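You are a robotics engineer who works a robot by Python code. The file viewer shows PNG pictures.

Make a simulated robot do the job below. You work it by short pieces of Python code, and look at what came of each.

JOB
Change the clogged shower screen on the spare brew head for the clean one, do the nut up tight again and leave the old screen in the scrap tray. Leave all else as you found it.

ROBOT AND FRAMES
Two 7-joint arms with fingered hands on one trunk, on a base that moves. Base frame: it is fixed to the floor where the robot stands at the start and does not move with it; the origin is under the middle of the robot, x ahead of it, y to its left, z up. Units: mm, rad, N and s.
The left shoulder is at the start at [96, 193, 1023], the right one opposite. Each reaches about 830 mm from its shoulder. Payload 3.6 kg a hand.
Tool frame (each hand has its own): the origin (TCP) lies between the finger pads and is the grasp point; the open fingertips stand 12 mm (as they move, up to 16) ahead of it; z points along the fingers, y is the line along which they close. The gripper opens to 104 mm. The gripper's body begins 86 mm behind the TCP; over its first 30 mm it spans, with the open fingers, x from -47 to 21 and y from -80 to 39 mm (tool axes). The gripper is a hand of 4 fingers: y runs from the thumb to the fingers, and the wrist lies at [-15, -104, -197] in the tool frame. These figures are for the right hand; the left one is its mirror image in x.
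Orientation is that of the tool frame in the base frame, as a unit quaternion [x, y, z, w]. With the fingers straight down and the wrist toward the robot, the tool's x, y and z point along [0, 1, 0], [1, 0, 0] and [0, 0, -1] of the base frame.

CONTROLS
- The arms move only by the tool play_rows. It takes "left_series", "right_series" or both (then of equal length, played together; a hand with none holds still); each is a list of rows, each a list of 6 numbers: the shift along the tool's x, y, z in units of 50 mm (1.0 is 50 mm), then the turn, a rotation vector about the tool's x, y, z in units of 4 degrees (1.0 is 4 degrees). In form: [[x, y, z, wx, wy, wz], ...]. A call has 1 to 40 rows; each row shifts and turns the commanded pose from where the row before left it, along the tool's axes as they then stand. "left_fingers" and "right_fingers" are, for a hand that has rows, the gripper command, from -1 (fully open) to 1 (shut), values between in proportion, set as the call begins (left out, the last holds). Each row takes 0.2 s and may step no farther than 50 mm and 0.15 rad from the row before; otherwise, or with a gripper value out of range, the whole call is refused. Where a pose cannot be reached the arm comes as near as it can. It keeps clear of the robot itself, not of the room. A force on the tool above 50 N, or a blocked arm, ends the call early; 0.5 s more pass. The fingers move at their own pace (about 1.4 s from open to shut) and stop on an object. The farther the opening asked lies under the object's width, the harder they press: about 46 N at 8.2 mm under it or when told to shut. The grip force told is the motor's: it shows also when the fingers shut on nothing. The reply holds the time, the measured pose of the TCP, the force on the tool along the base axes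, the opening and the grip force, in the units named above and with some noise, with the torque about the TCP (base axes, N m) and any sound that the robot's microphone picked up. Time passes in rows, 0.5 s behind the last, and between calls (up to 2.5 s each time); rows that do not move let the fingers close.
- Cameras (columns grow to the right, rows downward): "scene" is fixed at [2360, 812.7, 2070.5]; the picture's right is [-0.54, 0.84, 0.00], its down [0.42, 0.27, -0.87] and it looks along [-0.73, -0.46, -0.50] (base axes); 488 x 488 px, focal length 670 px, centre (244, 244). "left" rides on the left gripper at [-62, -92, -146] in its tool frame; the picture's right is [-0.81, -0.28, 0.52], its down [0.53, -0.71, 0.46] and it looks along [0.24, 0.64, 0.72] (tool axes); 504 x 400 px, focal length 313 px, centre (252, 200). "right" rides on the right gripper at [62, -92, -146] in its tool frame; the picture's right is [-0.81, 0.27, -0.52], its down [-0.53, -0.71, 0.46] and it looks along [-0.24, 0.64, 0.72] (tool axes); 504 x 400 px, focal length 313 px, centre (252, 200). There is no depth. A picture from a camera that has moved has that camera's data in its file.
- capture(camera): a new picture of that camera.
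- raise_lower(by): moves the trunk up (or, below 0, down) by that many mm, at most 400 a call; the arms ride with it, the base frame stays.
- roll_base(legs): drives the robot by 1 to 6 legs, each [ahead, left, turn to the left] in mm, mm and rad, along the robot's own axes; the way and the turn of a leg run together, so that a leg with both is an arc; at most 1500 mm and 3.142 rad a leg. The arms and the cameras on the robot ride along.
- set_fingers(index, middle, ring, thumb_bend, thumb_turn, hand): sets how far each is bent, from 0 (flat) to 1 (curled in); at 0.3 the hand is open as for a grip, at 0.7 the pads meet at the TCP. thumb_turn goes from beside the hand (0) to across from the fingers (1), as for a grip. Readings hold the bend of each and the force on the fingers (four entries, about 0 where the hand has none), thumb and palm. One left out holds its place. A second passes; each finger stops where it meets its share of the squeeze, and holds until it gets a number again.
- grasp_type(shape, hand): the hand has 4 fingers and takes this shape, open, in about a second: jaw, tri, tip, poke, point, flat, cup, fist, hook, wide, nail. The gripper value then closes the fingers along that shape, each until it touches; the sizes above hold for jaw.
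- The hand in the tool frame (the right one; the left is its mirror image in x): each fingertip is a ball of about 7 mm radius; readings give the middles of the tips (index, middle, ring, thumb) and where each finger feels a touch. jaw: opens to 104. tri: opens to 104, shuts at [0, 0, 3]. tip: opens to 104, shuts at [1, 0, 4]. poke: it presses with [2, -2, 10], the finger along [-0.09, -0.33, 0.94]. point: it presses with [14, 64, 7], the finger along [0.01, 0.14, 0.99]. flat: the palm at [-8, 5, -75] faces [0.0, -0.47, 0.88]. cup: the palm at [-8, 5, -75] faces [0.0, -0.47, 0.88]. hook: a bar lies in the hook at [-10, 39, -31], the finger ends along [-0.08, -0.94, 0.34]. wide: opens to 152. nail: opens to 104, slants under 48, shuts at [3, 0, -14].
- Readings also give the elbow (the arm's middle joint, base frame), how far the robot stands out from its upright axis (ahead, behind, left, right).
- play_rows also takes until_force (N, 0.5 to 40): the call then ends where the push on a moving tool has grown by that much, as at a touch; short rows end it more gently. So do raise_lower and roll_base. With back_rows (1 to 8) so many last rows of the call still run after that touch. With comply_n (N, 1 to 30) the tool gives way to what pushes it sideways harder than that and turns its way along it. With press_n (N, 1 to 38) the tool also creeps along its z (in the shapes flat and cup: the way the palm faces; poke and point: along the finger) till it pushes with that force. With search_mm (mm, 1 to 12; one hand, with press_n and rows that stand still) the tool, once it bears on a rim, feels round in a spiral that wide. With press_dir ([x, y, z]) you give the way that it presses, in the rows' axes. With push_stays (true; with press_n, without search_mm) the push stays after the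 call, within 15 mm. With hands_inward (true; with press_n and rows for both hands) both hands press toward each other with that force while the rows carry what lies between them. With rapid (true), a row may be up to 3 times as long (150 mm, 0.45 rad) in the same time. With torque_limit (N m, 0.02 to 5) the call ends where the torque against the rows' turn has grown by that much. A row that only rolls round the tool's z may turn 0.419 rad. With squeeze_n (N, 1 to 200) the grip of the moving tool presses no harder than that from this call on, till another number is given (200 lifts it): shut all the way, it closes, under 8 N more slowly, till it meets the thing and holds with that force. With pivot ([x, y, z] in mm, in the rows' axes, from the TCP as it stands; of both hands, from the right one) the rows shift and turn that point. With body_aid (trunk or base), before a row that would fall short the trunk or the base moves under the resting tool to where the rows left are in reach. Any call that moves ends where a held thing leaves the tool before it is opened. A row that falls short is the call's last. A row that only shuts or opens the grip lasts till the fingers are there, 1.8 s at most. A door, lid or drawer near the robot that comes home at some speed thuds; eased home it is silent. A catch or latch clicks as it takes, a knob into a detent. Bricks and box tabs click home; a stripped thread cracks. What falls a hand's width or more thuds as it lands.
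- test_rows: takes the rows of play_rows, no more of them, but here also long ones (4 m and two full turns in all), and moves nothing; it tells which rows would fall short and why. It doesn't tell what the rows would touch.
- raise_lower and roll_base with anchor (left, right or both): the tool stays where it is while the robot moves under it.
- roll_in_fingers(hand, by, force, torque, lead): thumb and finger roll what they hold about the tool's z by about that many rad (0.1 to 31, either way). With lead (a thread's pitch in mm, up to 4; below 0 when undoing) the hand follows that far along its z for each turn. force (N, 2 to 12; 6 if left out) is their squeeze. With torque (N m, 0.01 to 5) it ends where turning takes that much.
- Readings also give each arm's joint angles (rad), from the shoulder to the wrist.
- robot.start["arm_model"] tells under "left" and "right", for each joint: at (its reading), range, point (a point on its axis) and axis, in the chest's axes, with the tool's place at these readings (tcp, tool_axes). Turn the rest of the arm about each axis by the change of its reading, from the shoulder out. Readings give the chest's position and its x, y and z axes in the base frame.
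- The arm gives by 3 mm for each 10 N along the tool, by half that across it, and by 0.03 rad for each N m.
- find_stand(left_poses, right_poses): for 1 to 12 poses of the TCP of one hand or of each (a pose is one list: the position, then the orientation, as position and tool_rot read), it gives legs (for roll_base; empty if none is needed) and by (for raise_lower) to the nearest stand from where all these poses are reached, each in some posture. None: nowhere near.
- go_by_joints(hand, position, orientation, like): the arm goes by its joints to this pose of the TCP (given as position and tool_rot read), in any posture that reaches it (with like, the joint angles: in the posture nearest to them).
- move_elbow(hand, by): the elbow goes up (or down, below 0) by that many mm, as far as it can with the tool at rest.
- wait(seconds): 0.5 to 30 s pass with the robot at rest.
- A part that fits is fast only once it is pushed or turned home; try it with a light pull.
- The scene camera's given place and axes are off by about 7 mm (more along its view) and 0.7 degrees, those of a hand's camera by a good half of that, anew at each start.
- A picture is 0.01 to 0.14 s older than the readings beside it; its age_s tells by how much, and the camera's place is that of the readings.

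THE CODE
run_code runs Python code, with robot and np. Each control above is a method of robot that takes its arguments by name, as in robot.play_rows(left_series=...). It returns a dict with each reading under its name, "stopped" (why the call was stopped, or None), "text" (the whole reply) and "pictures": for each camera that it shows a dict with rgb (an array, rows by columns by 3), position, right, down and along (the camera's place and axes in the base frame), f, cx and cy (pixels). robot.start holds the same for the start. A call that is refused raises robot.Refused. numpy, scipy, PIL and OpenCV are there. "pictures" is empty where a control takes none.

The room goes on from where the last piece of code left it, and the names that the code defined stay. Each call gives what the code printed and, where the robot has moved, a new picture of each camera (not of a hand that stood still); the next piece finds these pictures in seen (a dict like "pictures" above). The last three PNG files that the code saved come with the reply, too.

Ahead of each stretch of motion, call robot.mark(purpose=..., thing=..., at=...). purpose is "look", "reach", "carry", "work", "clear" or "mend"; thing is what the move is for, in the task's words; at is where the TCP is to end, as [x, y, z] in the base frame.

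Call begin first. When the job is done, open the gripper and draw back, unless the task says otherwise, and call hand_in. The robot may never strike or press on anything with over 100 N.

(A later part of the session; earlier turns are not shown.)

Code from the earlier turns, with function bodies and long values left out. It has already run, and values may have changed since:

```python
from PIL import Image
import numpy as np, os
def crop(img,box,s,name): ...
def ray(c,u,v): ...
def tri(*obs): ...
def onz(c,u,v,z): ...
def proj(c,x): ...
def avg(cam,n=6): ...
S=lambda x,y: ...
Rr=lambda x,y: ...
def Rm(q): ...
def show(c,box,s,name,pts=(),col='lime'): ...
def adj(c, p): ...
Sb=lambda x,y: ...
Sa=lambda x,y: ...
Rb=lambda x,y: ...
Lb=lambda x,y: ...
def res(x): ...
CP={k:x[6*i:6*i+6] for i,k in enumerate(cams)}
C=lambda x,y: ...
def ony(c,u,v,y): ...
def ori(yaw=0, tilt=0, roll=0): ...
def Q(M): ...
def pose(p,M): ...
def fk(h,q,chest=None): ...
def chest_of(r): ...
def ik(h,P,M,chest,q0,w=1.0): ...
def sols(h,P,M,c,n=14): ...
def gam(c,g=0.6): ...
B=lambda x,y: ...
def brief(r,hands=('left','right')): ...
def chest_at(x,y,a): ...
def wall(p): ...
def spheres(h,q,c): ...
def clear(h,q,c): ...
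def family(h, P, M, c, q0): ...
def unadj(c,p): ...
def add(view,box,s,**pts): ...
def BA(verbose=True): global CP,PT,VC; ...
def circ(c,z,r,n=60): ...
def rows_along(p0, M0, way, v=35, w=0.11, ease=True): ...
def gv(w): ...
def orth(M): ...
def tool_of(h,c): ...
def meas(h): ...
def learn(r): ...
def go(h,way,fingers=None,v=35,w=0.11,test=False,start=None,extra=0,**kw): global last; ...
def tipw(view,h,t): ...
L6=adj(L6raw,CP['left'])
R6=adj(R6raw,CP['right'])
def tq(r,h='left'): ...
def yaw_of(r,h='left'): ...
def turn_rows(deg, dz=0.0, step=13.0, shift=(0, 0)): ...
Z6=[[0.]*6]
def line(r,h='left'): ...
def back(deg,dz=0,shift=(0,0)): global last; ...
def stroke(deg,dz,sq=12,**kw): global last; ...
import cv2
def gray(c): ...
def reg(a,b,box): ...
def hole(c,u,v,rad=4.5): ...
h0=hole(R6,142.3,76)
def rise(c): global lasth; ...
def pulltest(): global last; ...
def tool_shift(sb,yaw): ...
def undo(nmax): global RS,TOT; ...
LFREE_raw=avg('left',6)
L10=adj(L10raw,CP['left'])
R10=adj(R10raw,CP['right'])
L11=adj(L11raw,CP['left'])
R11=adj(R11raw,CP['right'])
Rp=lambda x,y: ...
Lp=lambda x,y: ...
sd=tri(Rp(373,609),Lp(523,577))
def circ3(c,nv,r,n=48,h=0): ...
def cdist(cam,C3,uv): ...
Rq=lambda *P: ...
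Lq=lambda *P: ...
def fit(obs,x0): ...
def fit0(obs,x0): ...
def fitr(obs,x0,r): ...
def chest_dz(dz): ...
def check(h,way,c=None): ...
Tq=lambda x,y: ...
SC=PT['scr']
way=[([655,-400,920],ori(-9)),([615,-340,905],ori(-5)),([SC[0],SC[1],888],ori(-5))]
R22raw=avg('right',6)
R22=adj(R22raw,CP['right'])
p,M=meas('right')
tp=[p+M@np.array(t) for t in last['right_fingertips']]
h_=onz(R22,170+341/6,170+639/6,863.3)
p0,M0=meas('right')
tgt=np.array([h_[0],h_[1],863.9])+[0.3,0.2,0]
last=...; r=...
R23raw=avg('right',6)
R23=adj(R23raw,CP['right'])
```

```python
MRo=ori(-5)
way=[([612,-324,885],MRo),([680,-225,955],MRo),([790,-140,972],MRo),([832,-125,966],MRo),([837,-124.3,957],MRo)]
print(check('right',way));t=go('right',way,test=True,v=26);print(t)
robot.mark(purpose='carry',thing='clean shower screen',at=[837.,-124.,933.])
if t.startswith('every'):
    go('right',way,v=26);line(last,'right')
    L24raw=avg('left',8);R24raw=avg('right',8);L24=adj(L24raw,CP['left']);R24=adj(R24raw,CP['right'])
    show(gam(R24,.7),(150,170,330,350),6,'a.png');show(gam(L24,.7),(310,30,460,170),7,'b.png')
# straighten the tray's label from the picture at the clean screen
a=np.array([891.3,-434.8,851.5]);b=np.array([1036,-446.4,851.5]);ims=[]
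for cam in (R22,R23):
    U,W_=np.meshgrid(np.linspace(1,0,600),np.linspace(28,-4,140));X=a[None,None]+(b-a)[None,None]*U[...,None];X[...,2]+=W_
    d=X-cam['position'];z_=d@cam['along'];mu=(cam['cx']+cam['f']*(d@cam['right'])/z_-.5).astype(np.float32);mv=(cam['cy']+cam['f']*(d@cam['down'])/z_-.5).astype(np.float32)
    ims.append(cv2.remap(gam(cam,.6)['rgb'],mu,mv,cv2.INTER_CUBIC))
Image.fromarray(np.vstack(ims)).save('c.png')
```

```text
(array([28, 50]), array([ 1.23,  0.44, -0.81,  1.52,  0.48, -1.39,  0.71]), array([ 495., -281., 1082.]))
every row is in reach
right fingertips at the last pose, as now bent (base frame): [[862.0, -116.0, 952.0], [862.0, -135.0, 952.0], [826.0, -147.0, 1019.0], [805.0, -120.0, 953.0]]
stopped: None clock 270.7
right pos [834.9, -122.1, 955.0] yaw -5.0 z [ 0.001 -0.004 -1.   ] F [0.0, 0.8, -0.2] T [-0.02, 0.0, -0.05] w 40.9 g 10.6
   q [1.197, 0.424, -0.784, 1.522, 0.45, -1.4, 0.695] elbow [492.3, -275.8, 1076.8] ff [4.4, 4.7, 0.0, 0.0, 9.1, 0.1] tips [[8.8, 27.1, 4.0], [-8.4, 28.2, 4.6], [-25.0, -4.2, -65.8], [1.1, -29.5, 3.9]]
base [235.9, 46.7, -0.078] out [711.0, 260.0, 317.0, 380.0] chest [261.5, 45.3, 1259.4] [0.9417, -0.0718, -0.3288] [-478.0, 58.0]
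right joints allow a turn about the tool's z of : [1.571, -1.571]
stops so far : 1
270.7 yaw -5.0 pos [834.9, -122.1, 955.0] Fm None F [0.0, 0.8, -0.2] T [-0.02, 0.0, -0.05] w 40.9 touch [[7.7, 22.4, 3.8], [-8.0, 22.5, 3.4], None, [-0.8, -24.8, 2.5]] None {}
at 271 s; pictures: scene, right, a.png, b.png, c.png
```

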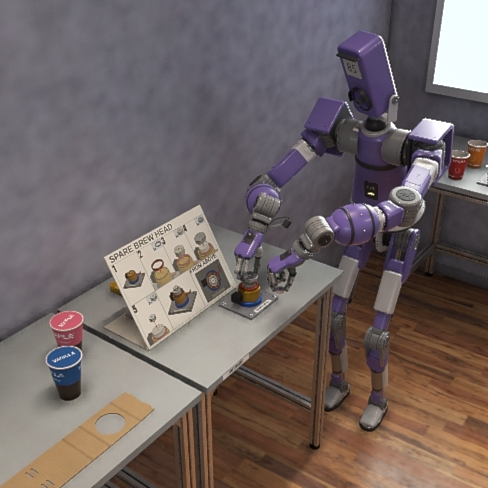

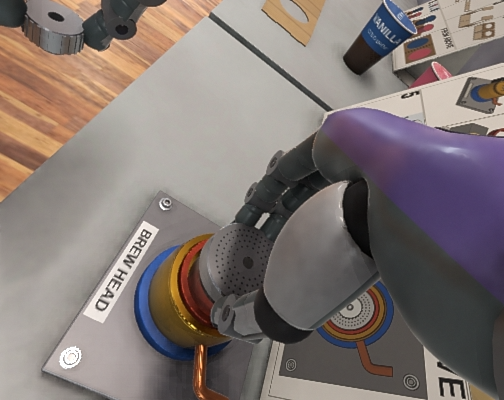

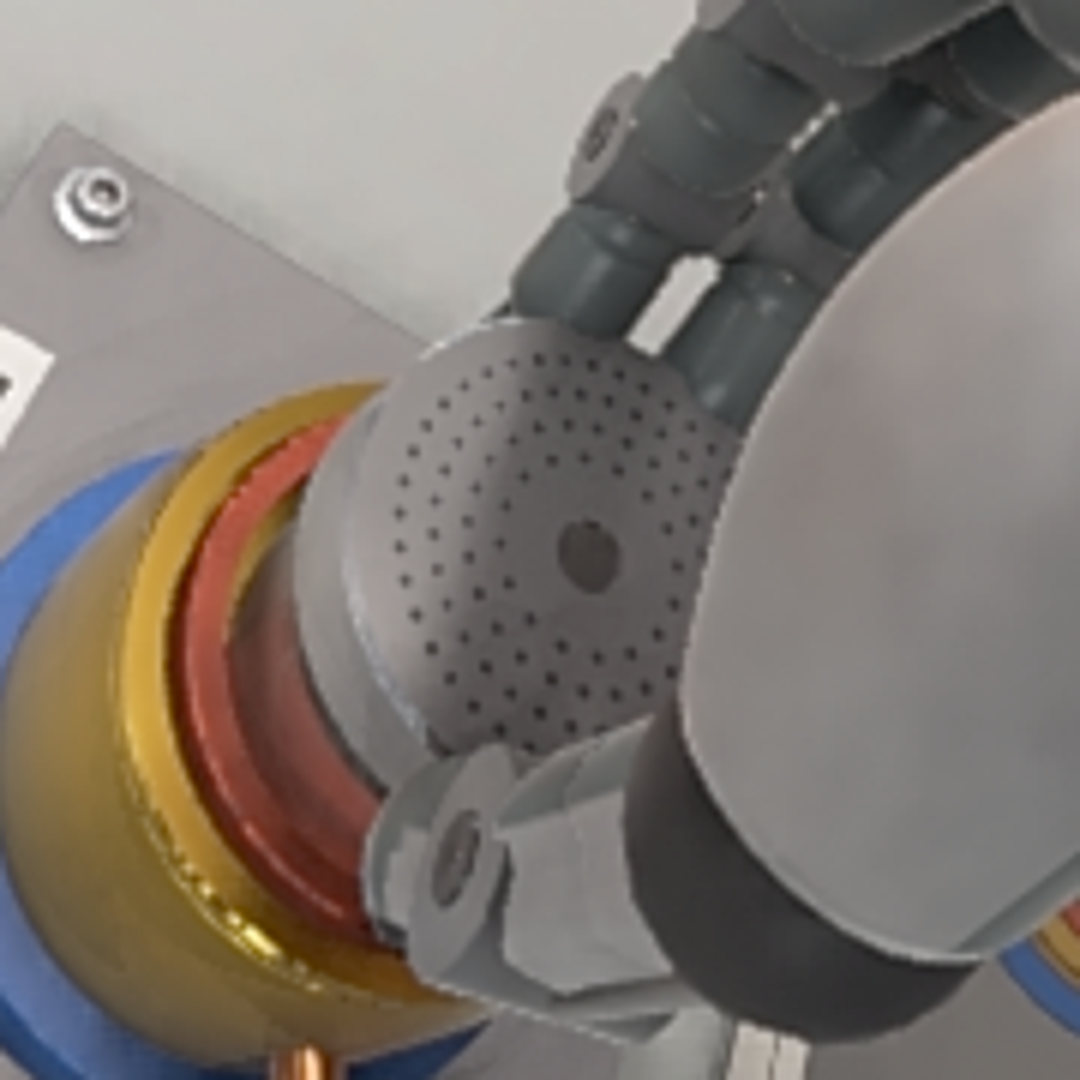

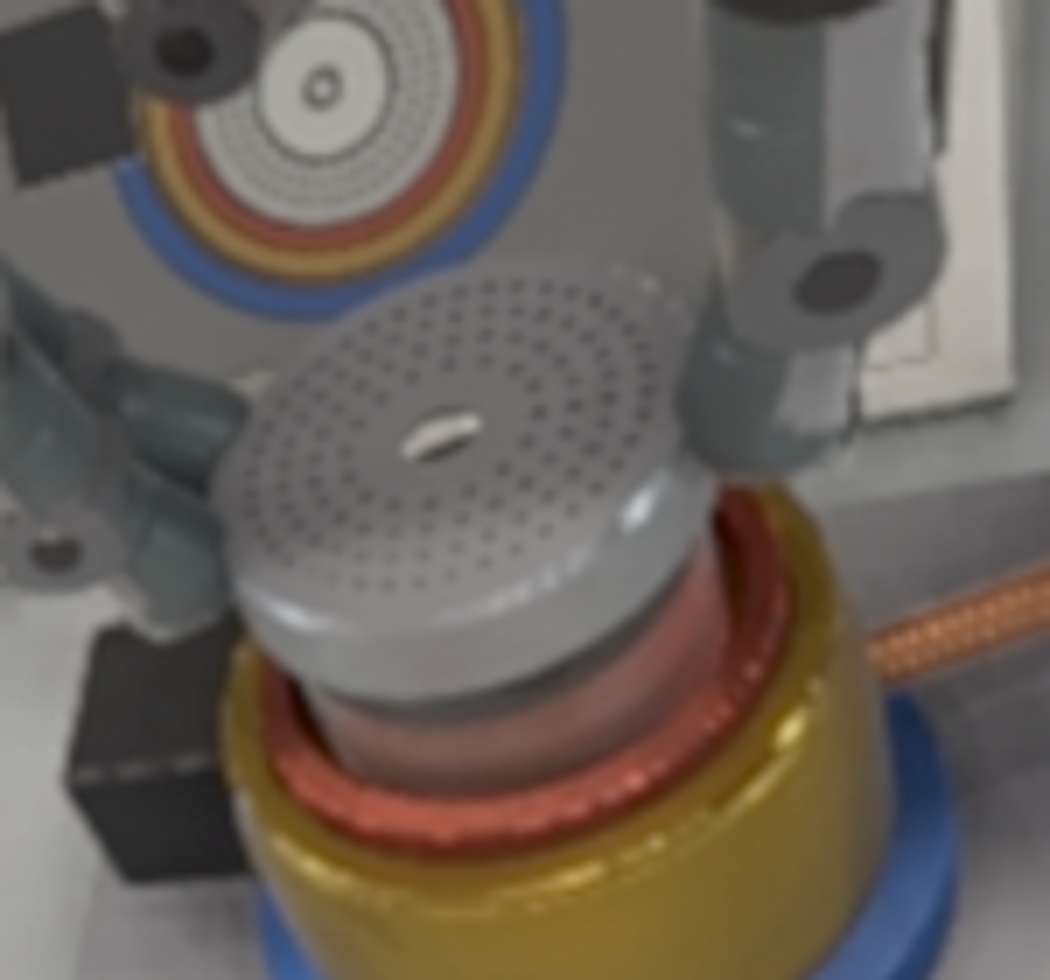

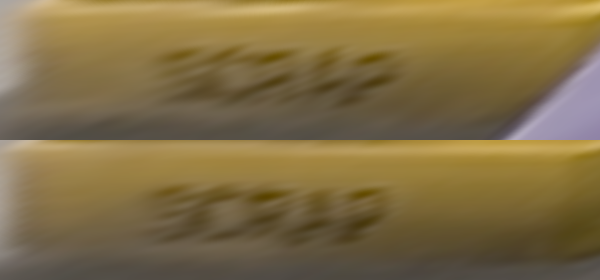

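```python
def resid(A,B,box,z):
    X=onz(A,(box[0]+box[2])/2,(box[1]+box[3])/2,z);pred=proj(B,X)-proj(A,X)
    x0,y0,x1,y1=box;W=np.array([[1,0,x0+pred[0]],[0,1,y0+pred[1]]],np.float32)
    cc,W=cv2.findTransformECC(np.ascontiguousarray(gray(A)[y0:y1,x0:x1]),gray(B),W,cv2.MOTION_TRANSLATION,(3,100,1e-5),None,3)
    return (W[:,2]-[x0,y0]-pred).round(2),round(cc,3)
for box,z in [((80,222,158,322),860),((150,190,180,220),862),((128,255,180,345),890)]: print('R',resid(R11,R24,box,z))
for box,z in [((335,160,450,230),862),((315,115,345,165),900),((430,85,480,130),892)]: print('L',resid(L11,L24,box,z))
dR=resid(R11,R24,(80,222,158,322),860)[0];dL=resid(L11,L24,(335,160,450,230),862)[0]
hR=np.array([150+589/6,170+557/6])-dR;hL=np.array([310+443/7,30+438/7])-dL
H=tri((R24,*hR),(L24,*hL));print('hole',H,'stud',sd,meas('right')[0])
Rq=lambda *P:[(R24,np.array([150+x/6,170+y/6])-dR) for x,y in P];Lq=lambda *P:[(L24,np.array([310+x/7,30+y/7])-dL) for x,y in P]
bot=Rq((330,440),(300,510),(294,590),(310,680),(350,755),(385,788))+Lq((255,645),(310,688),(400,704),(500,691),(590,650),(670,585),(712,510))
print('rim',fit0(bot,[836,-124,942,24]))
```

```text
R (array([-0.75, -0.3 ]), 0.992)
R (array([-0.67, -0.22]), 0.98)
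R (array([-0.97, -0.68]), 0.966)
L (array([0.4 , 1.55]), 0.995)
L (array([-0.06,  0.91]), 0.955)
L (array([0.45, 2.23]), 0.837)
hole (array([ 834.9, -124.9,  953.3]), [0.1, 0.1]) stud (array([ 835.9, -126.3,  937.2]), [0.5, 0.5]) [ 835.00441365 -122.99664886  955.93313872]
rim (array([ 835.24, -125.44,  940.61,   25.63]), np.float64(0.23))
at 271 s; pictures: none, as the robot has not moved
```

```python
p0,M0=meas('right')
go('right',[(p0+[0.9,-1.2,-5],M0),(p0+[0.9,-1.2,-24.5],M0)],v=3,start=(p0,M0),until_force=2.5,extra=2);line(last,'right')
L25=adj(avg('left',6),CP['left']);R25=adj(avg('right',6),CP['right']);print(meas('right')[0])
show(gam(R25,.7),(150,170,330,350),6,'a.png');show(gam(L25,.7),(310,30,460,170),7,'b.png')
```

```text
stopped: None clock 273.5
right pos [836.4, -123.9, 931.0] yaw -5.1 z [ 0.006 -0.003 -1.   ] F [0.1, -0.4, 3.2] T [-0.03, -0.04, 0.02] w 41.5 g 10.0
   q [1.175, 0.431, -0.813, 1.489, 0.436, -1.335, 0.709] elbow [486.3, -277.0, 1072.3] ff [4.5, 5.5, 0.0, 0.1, 9.5, 0.0] tips [[8.8, 27.1, 4.0], [-8.4, 28.2, 4.6], [-25.0, -4.2, -65.8], [-0.1, -29.8, 2.4]]
base [235.9, 46.7, -0.078] out [711.0, 260.0, 317.0, 382.0] chest [261.2, 45.3, 1259.6] [0.9419, -0.0718, -0.3283] [-478.0, 58.0]
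right joints allow a turn about the tool's z of : [1.571, -1.571]
stops so far : 1
273.5 yaw -5.1 pos [836.4, -123.9, 931.0] Fm [-0.04, -0.35, 2.26] F [0.1, -0.4, 3.2] T [-0.03, -0.04, 0.02] w 41.5 touch [[8.3, 23.3, 3.8], [-7.7, 23.2, 4.0], None, [-1.4, -24.5, 3.9]] None {}
[ 836.19352307 -125.02551403  932.90747435]
at 274 s; pictures: scene, right, a.png, b.png
```

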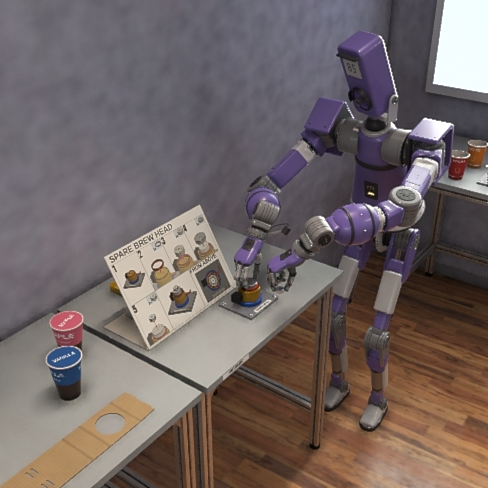

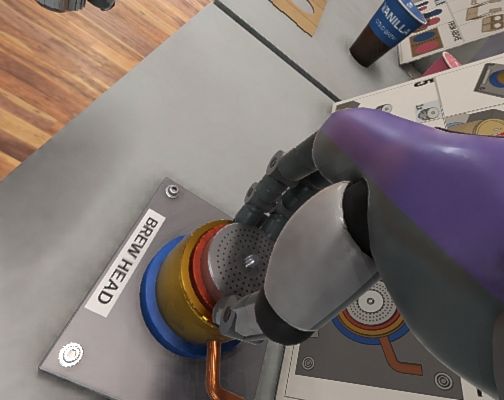

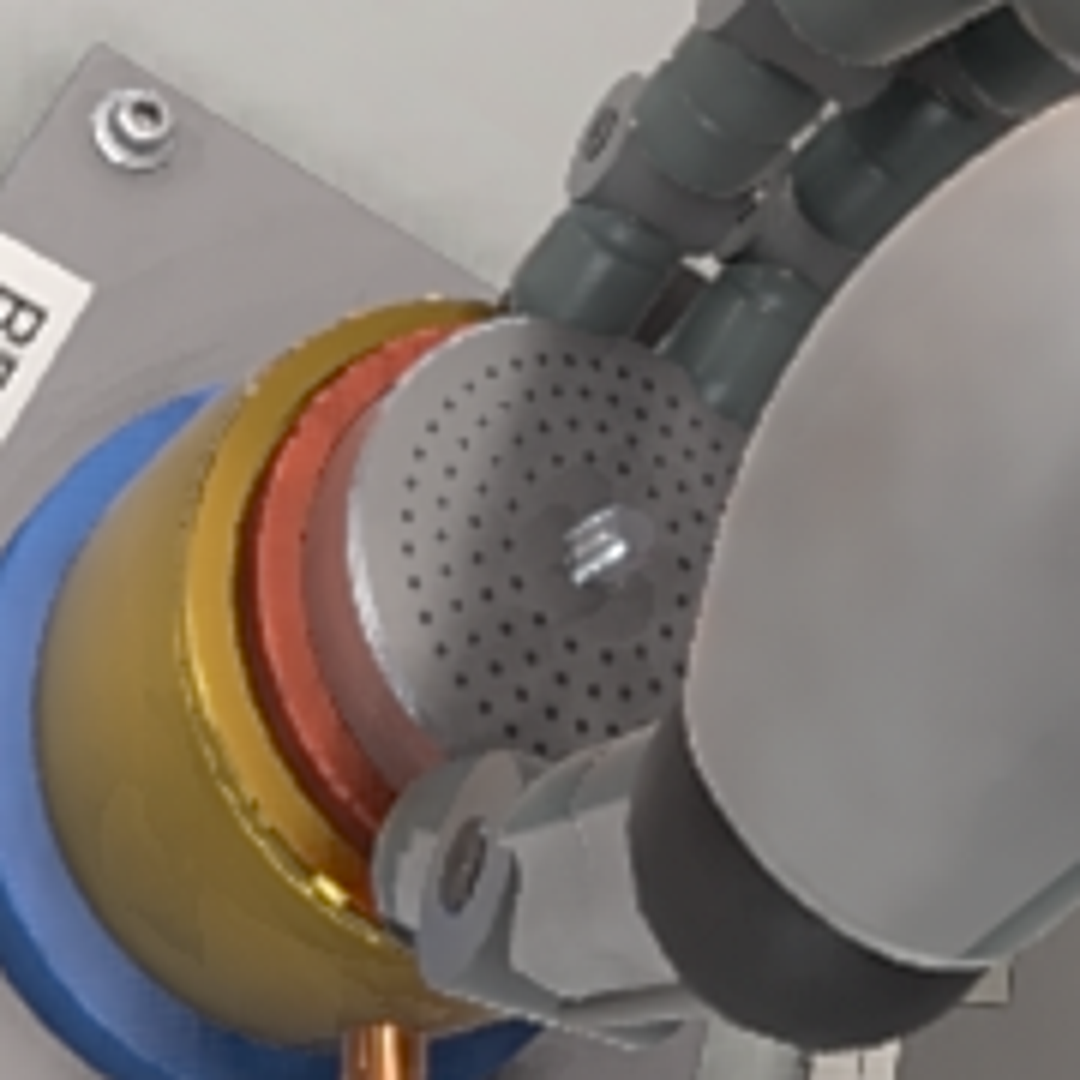

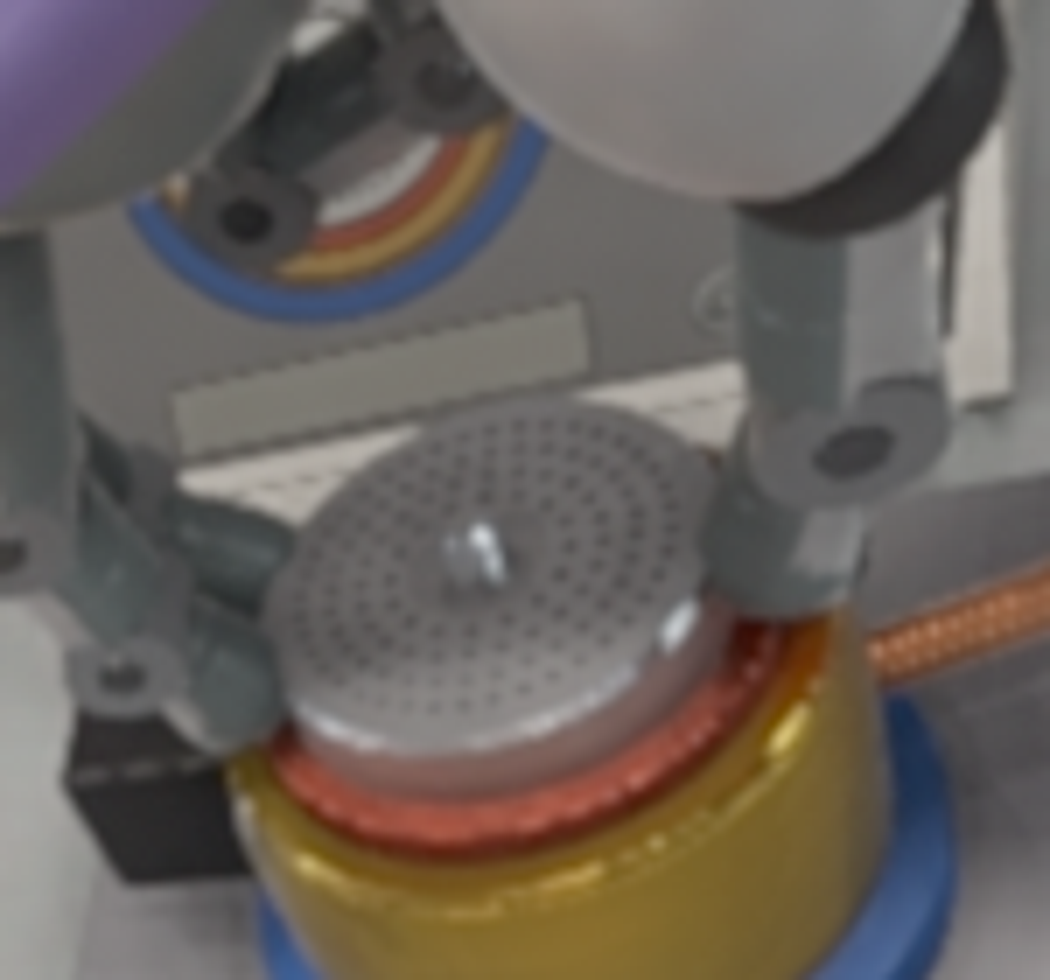

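```python
robot.mark(purpose='clear',thing='clean shower screen',at=[670.,-245.,1015.])
r=robot.play_rows(right_series=Z6*2,right_fingers=gv(60));line(r,'right');last=r
p0,M0=meas('right')
way=[(p0+[0,0,22],M0),([822,-132,980],MRo),([760,-178,1005],MRo),([670.5,-245,1015.4],MRo)]
go('right',way,v=26,start=(p0,M0))
L26raw=avg('left',8);R26raw=avg('right',8);L26=adj(L26raw,CP['left']);R26=adj(R26raw,CP['right'])
im=np.hstack([gam(R10,.7)['rgb'][50:140,95:195],gam(R26,.7)['rgb'][50:140,95:195]]);Image.fromarray(im).resize((1400,630),Image.BICUBIC).save('a.png')
im=np.hstack([gam(L10,.7)['rgb'][71:171,327:437],gam(L26,.7)['rgb'][71:171,327:437]]);Image.fromarray(im).resize((1430,650),Image.BICUBIC).save('b.png')
im=np.hstack([gam(adj(LFREE_raw,CP['left']),.7)['rgb'][225:320,215:305],gam(L26,.7)['rgb'][225:320,215:305]]);Image.fromarray(im).resize((1260,665),Image.BICUBIC).save('c.png')
```

```text
275.0 yaw -5.1 pos [836.6, -123.1, 931.2] Fm [0.08, 0.11, 1.05] F [-0.2, 0.6, 0.7] T [0.0, 0.02, -0.03] w 60.4 touch None None {}
stopped: None clock 278.0
right pos [669.6, -243.4, 1015.8] yaw -4.8 z [-0.006  0.    -1.   ] F [0.6, -1.4, 0.4] T [-0.02, -0.02, 0.04] w 60.7 g 0.0
   q [0.85, 1.045, -0.456, 2.22, 0.801, -1.485, 0.782] elbow [351.2, -418.7, 1120.5] ff [0.1, 0.0, 0.0, 0.0, 0.1, 0.1] tips [[8.9, 36.5, 3.4], [-9.1, 37.2, 3.8], [-25.0, -6.7, -56.1], [-0.1, -38.5, 2.9]]
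base [236.0, 46.7, -0.078] out [711.0, 260.0, 317.0, 534.0] chest [261.5, 45.4, 1259.5] [0.9417, -0.0717, -0.3286] [-478.0, 58.0]
right joints allow a turn about the tool's z of : [1.92, -3.665]
stops so far : 1
at 278 s; pictures: scene, right, a.png, b.png, c.png
```

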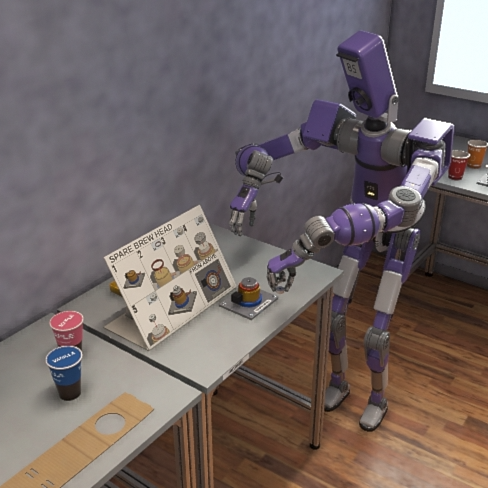

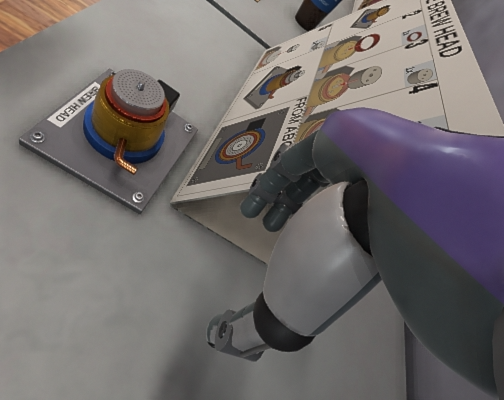

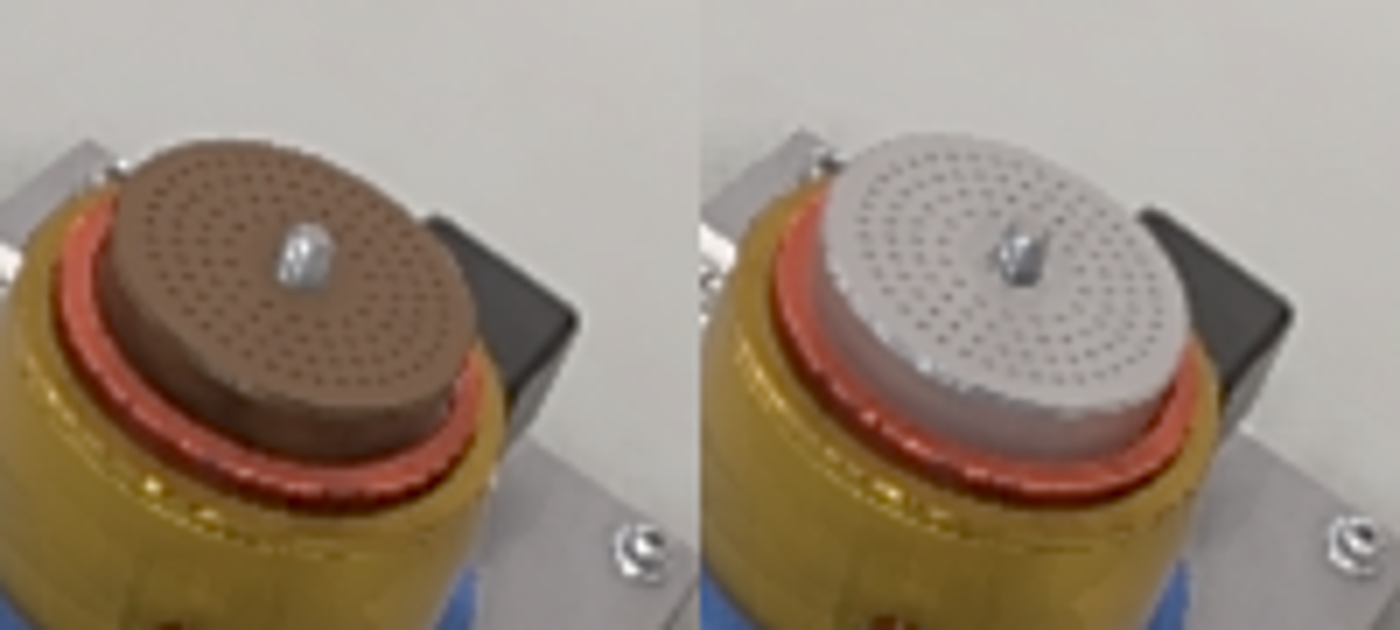

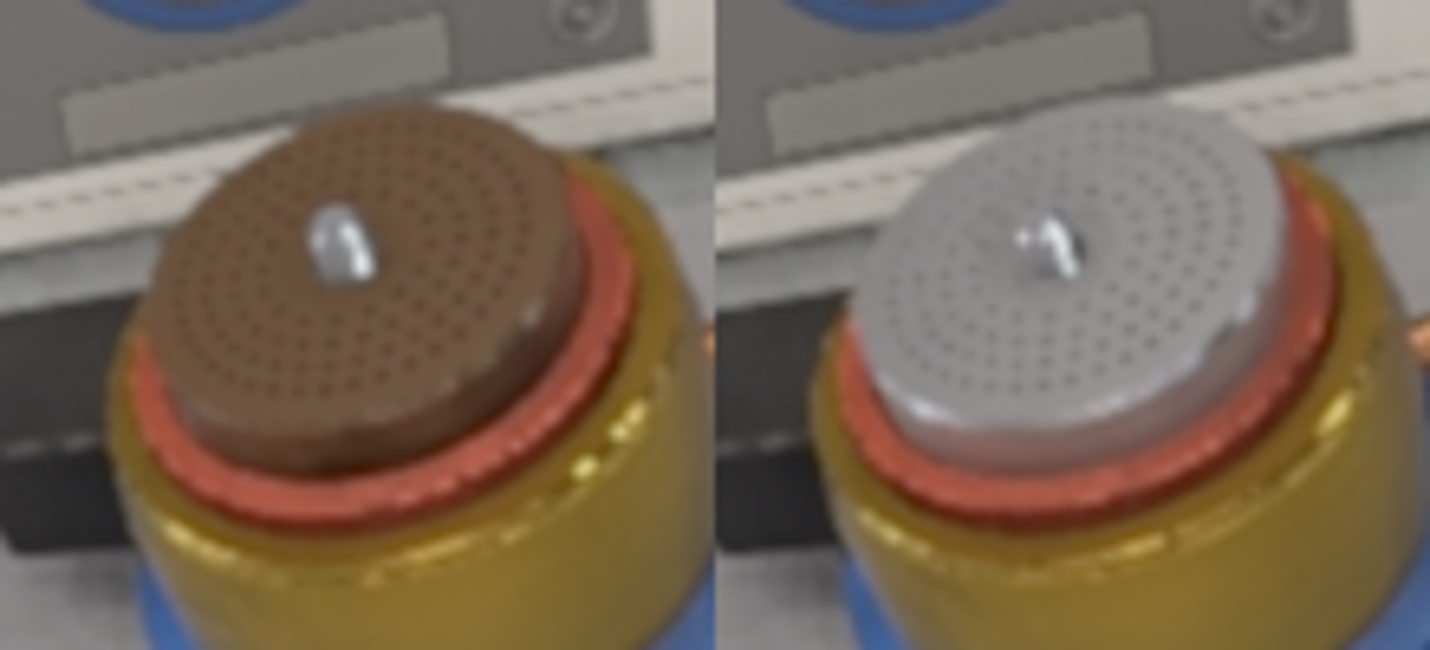

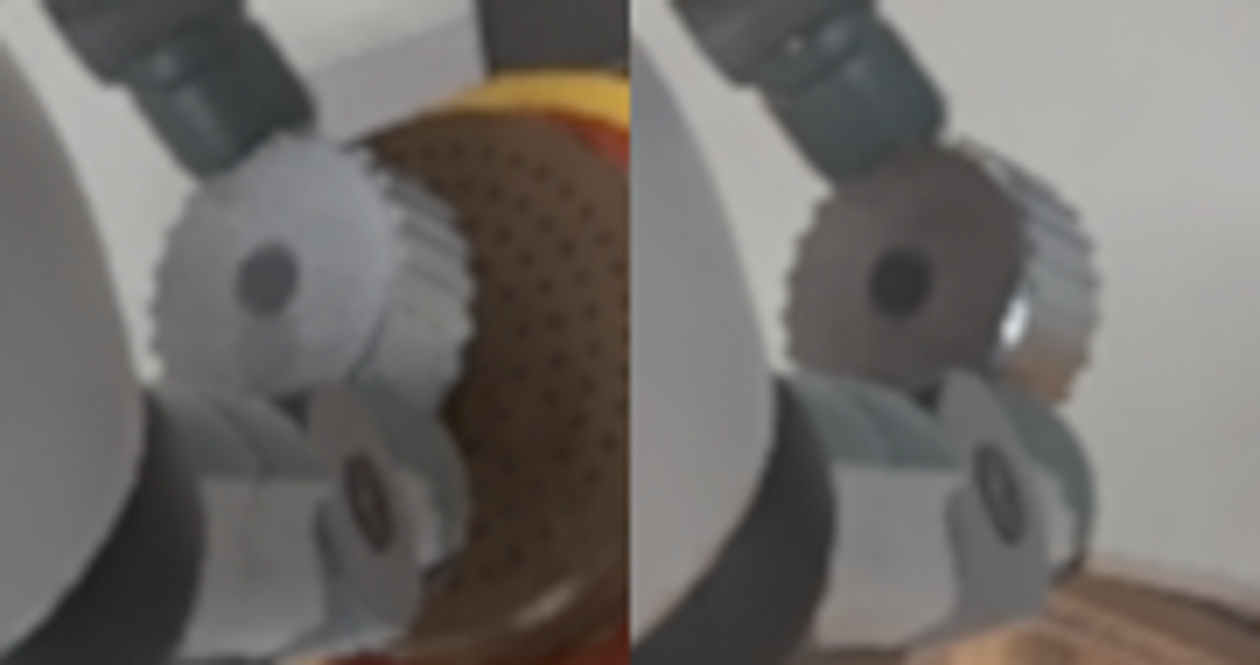

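```python
ML=ori(-44)
way=[([865,-55,986],ori(-52)),([839,-117,975],ML),([836,-124.3,962],ML)]
t=go('left',way,test=True,v=22);print(t)
robot.mark(purpose='carry',thing='nut',at=[836.,-124.3,952.])
if t.startswith('every'):
    go('left',way,v=22);line(last)
    L27=adj(avg('left',8),CP['left']);R27=adj(avg('right',8),CP['right']);print(meas('left'))
    show(gam(R27,.7),(105,30,185,110),12,'a.png');show(gam(L27,.6),(210,210,310,320),9,'b.png')
```

```text
every row is in reach
left fingertips at the last pose, as now bent (base frame): [[848.0, -136.0, 957.0], [840.0, -116.0, 1019.0], [849.0, -103.0, 1026.0], [823.0, -111.0, 958.0]]
stopped: None clock 280.3
left pos [834.9, -123.8, 961.0] yaw -44.1 z [-0.004  0.    -1.   ] F [0.6, 0.3, -1.0] T [0.01, -0.01, 0.0] w 19.9 g 5.3
   q [1.723, 0.019, -1.585, 0.962, 1.227, -0.834, 0.347] elbow [599.2, 187.3, 1197.1] ff [4.6, 0.0, 0.0, 0.0, 4.5, 0.0] tips [[0.2, 16.3, 4.2], [8.8, -2.0, -58.2], [25.6, -5.0, -65.2], [-0.9, -18.1, 2.4]]
base [235.9, 46.7, -0.078] out [667.0, 260.0, 260.0, 534.0] chest [260.8, 44.4, 1259.9] [0.9422, -0.0717, -0.3273] [-478.0, 58.0]
left joints allow a turn about the tool's z of : [0.524, -1.222]
stops so far : 1
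280.3 yaw -44.1 pos [834.9, -123.8, 961.0] Fm None F [0.6, 0.3, -1.0] T [0.01, -0.01, 0.0] w 19.9 touch [[0.1, 12.7, 4.0], None, None, [-2.3, -12.7, 2.3]] None {}
(array([ 834.90602264, -124.63468055,  962.02567647]), array([[ 6.96008209e-01,  7.18031868e-01, -1.67580007e-03],
       [ 7.18030779e-01, -6.96010159e-01, -1.28806692e-03],
       [-2.09124697e-03, -3.06770880e-04, -9.99997766e-01]]))
at 280 s; pictures: scene, left, a.png, b.png
```

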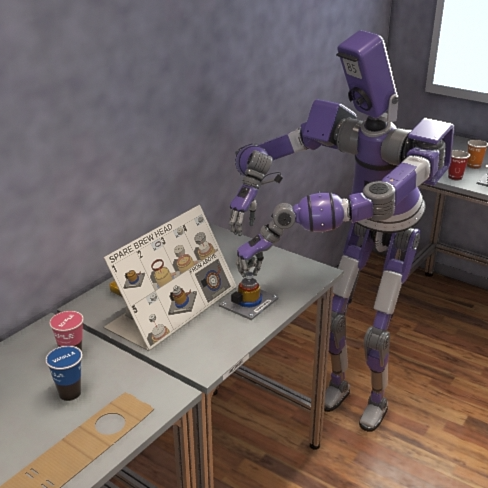

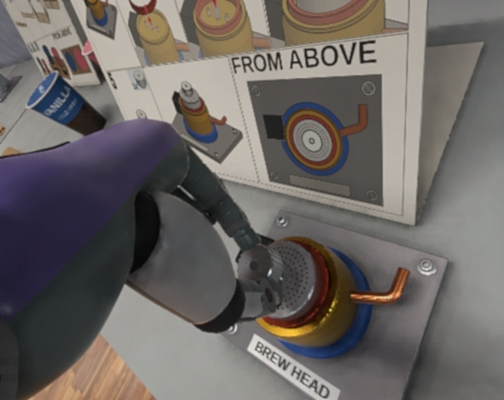

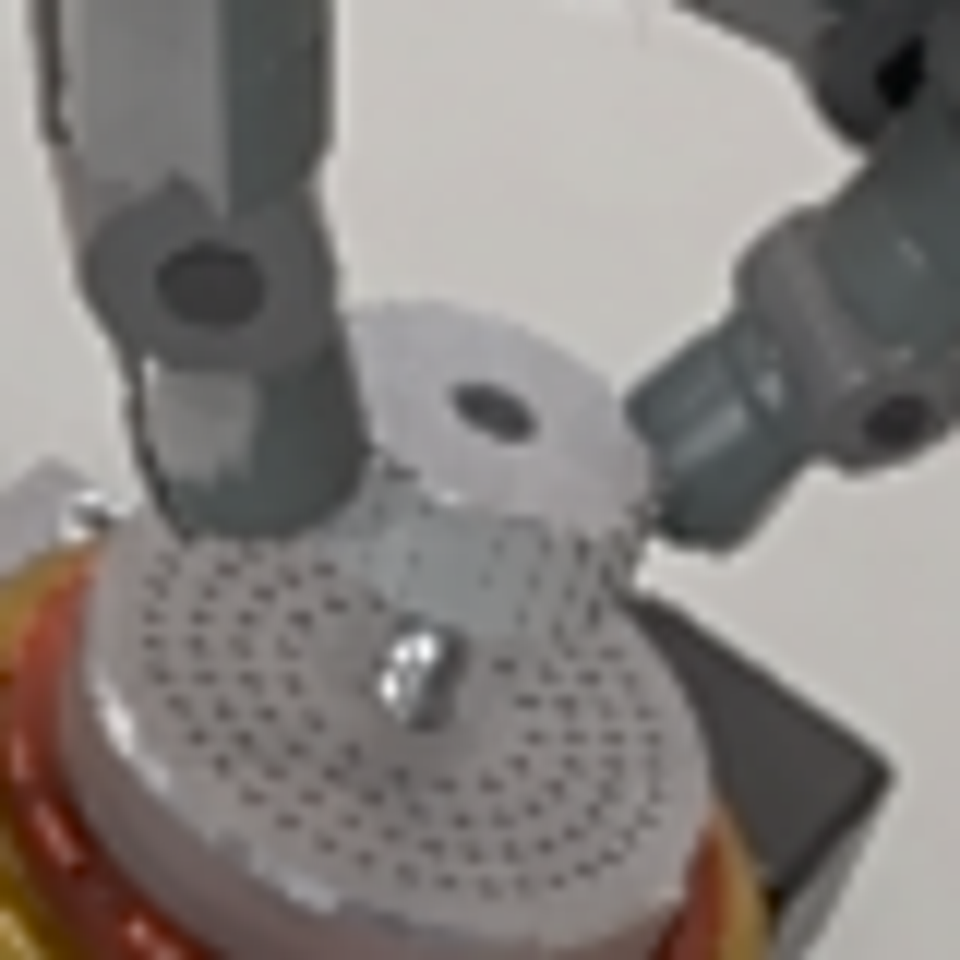

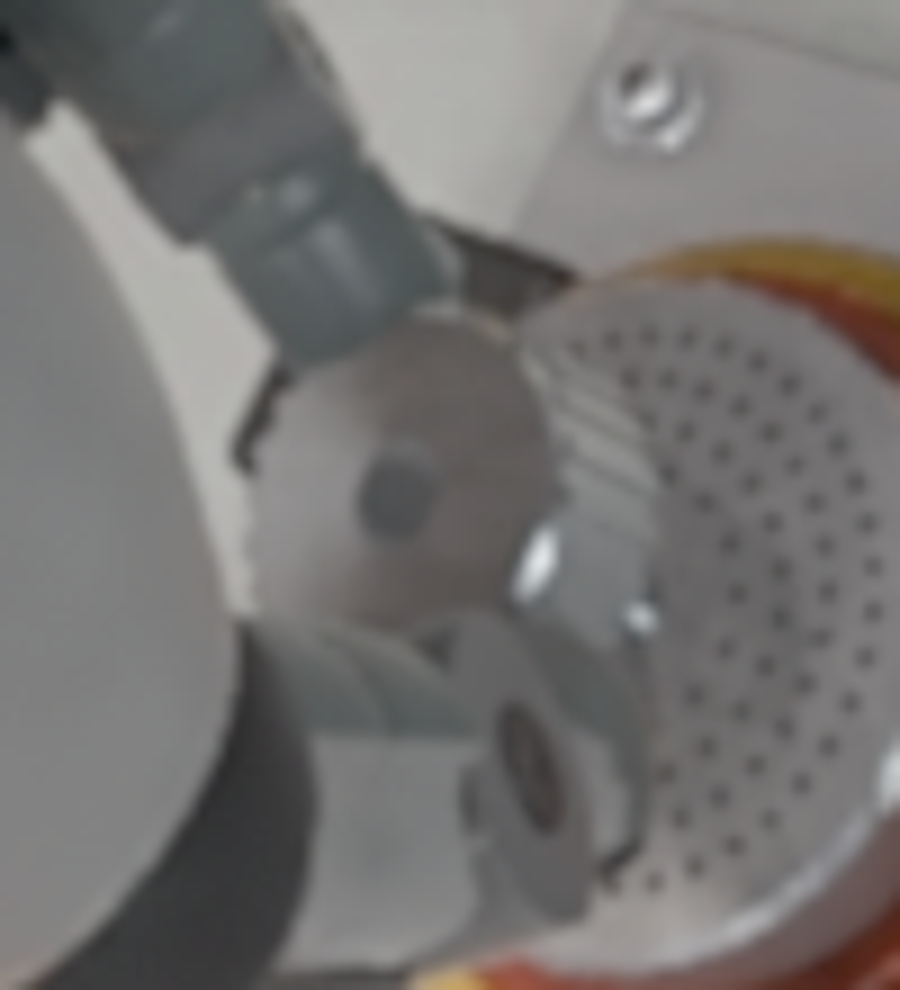

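```python
def warp_to(A,B,z):
    # picture B as seen from A's pose, for the plane at height z
    v,u=np.mgrid[:400,:504].astype(np.float64);d=A['along']+A['right']*((u+.5-A['cx'])/A['f'])[...,None]+A['down']*((v+.5-A['cy'])/A['f'])[...,None]
    X=A['position']+d*((z-A['position'][2])/d[...,2])[...,None];e=X-B['position'];z_=e@B['along']
    return cv2.remap(gray(B),(B['cx']+B['f']*(e@B['right'])/z_-.5).astype(np.float32),(B['cy']+B['f']*(e@B['down'])/z_-.5).astype(np.float32),cv2.INTER_LINEAR)
def resid2(A,B,box,z): return reg(gray(A),warp_to(A,B,z),box).round(2)
LB=[((262,352,335,398),861),((410,250,445,280),863),((265,200,292,226),863),((352,280,400,305),892)]
RB=[((30,110,80,155),861),((120,185,150,212),863),((175,118,198,140),863),((110,140,140,178),890)]
dLs=np.array([resid2(L6,L27,*b) for b in LB]);dRs=np.array([resid2(R6,R27,*b) for b in RB]);print(dLs,dRs)
dL=np.median(dLs,0);dR=np.median(dRs,0)
ref=tri((R6,*h0),(L6,190+428/7,180+565/7));print('ref',ref)
hR=hole(R27,105+493/12,30+412/12);hL=np.array([210+397/9,210+496/9]);print(hR,hole(L27,*hL,rad=6.5),hL)
now=tri((R27,*(hR-dR)),(L27,*(hL-dL)));print('now',now,now[0]-ref[0])
Rq=lambda *P:[(R27,np.array([105+x/12,30+y/12])-dR) for x,y in P];Lq=lambda *P:[(L27,np.array([210+x/9,210+y/9])-dL) for x,y in P]
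top=Rq((350,315),(410,297),(480,308),(560,350),(620,405),(650,470),(600,522),(530,520),(450,497),(385,450))+Lq((420,312),(490,328),(540,385),(558,460),(545,540),(255,480),(280,400),(250,570))
print(fit(top,[*now[0],0,0,12.5]))
show(gam(R27,.7),(105,30,185,110),12,'a.png',[x+onz(R27,*(hR),now[0][2])-now[0] for x in list(circ3(now[0],[0,0,1],12.5,30))+list(circ3(now[0],[0,0,1],12.5,30,h=-11))])
```

```text
[[-0.06 -0.93]
 [-0.79 -0.44]
 [ 0.   -0.23]
 [-0.29 -0.74]] [[0.91 0.31]
 [0.93 0.2 ]
 [0.54 0.3 ]
 [1.21 0.47]]
ref (array([ 837. , -123.9,  946.6]), [0.9, 0.9])
[146.20785333  64.37470242] [254.32818579 266.09406529] [254.11111111 265.11111111]
now (array([ 836.2, -122.5,  959.8]), [1.1, 1.1]) [-0.8  1.4 13.2]
(array([ 8.34758e+02, -1.22527e+02,  9.61272e+02,  2.40000e-02,
        3.90000e-02,  1.16300e+01]), np.float64(0.57))
at 280 s; pictures: a.png
```

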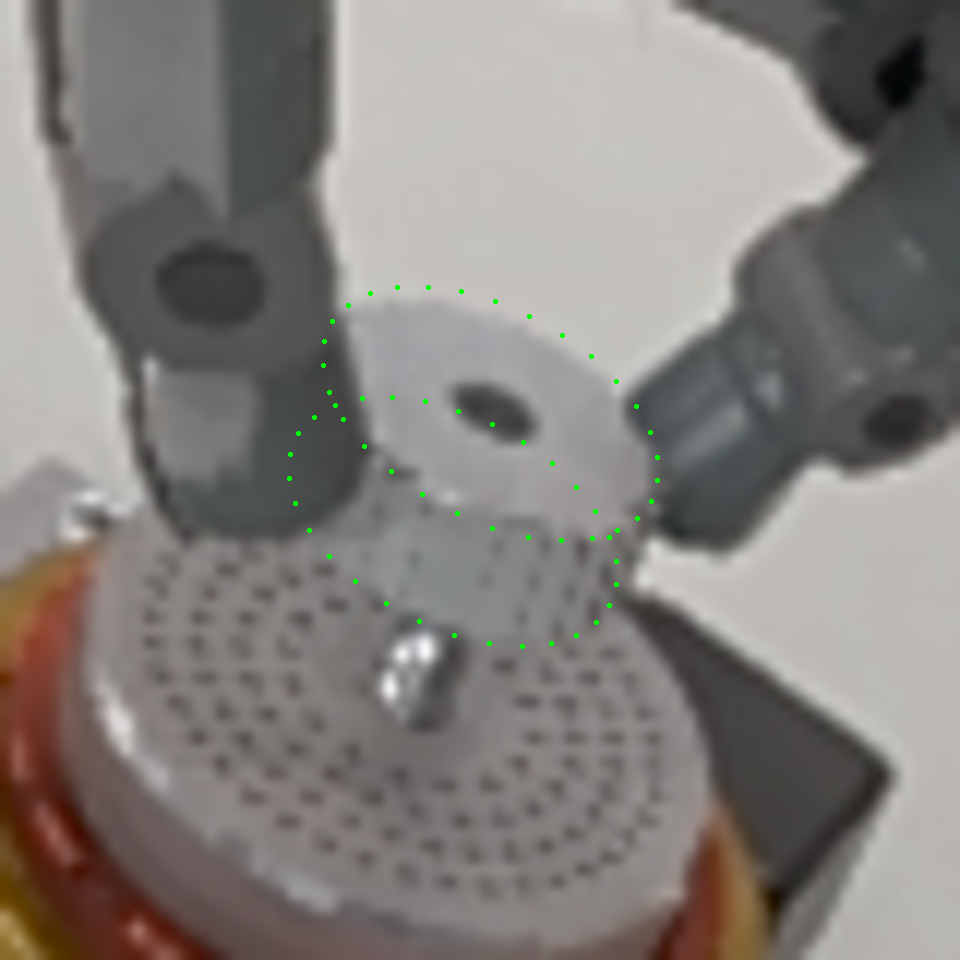

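```python
show(gam(R24,.7),(10,0,110,70),11,'a.png');show(gam(L24,.7),(225,230,295,305),14,'b.png');show(gam(R27,.8),(125,48,168,90),24,'c.png')
```

```text
at 280 s; pictures: a.png, b.png, c.png
```

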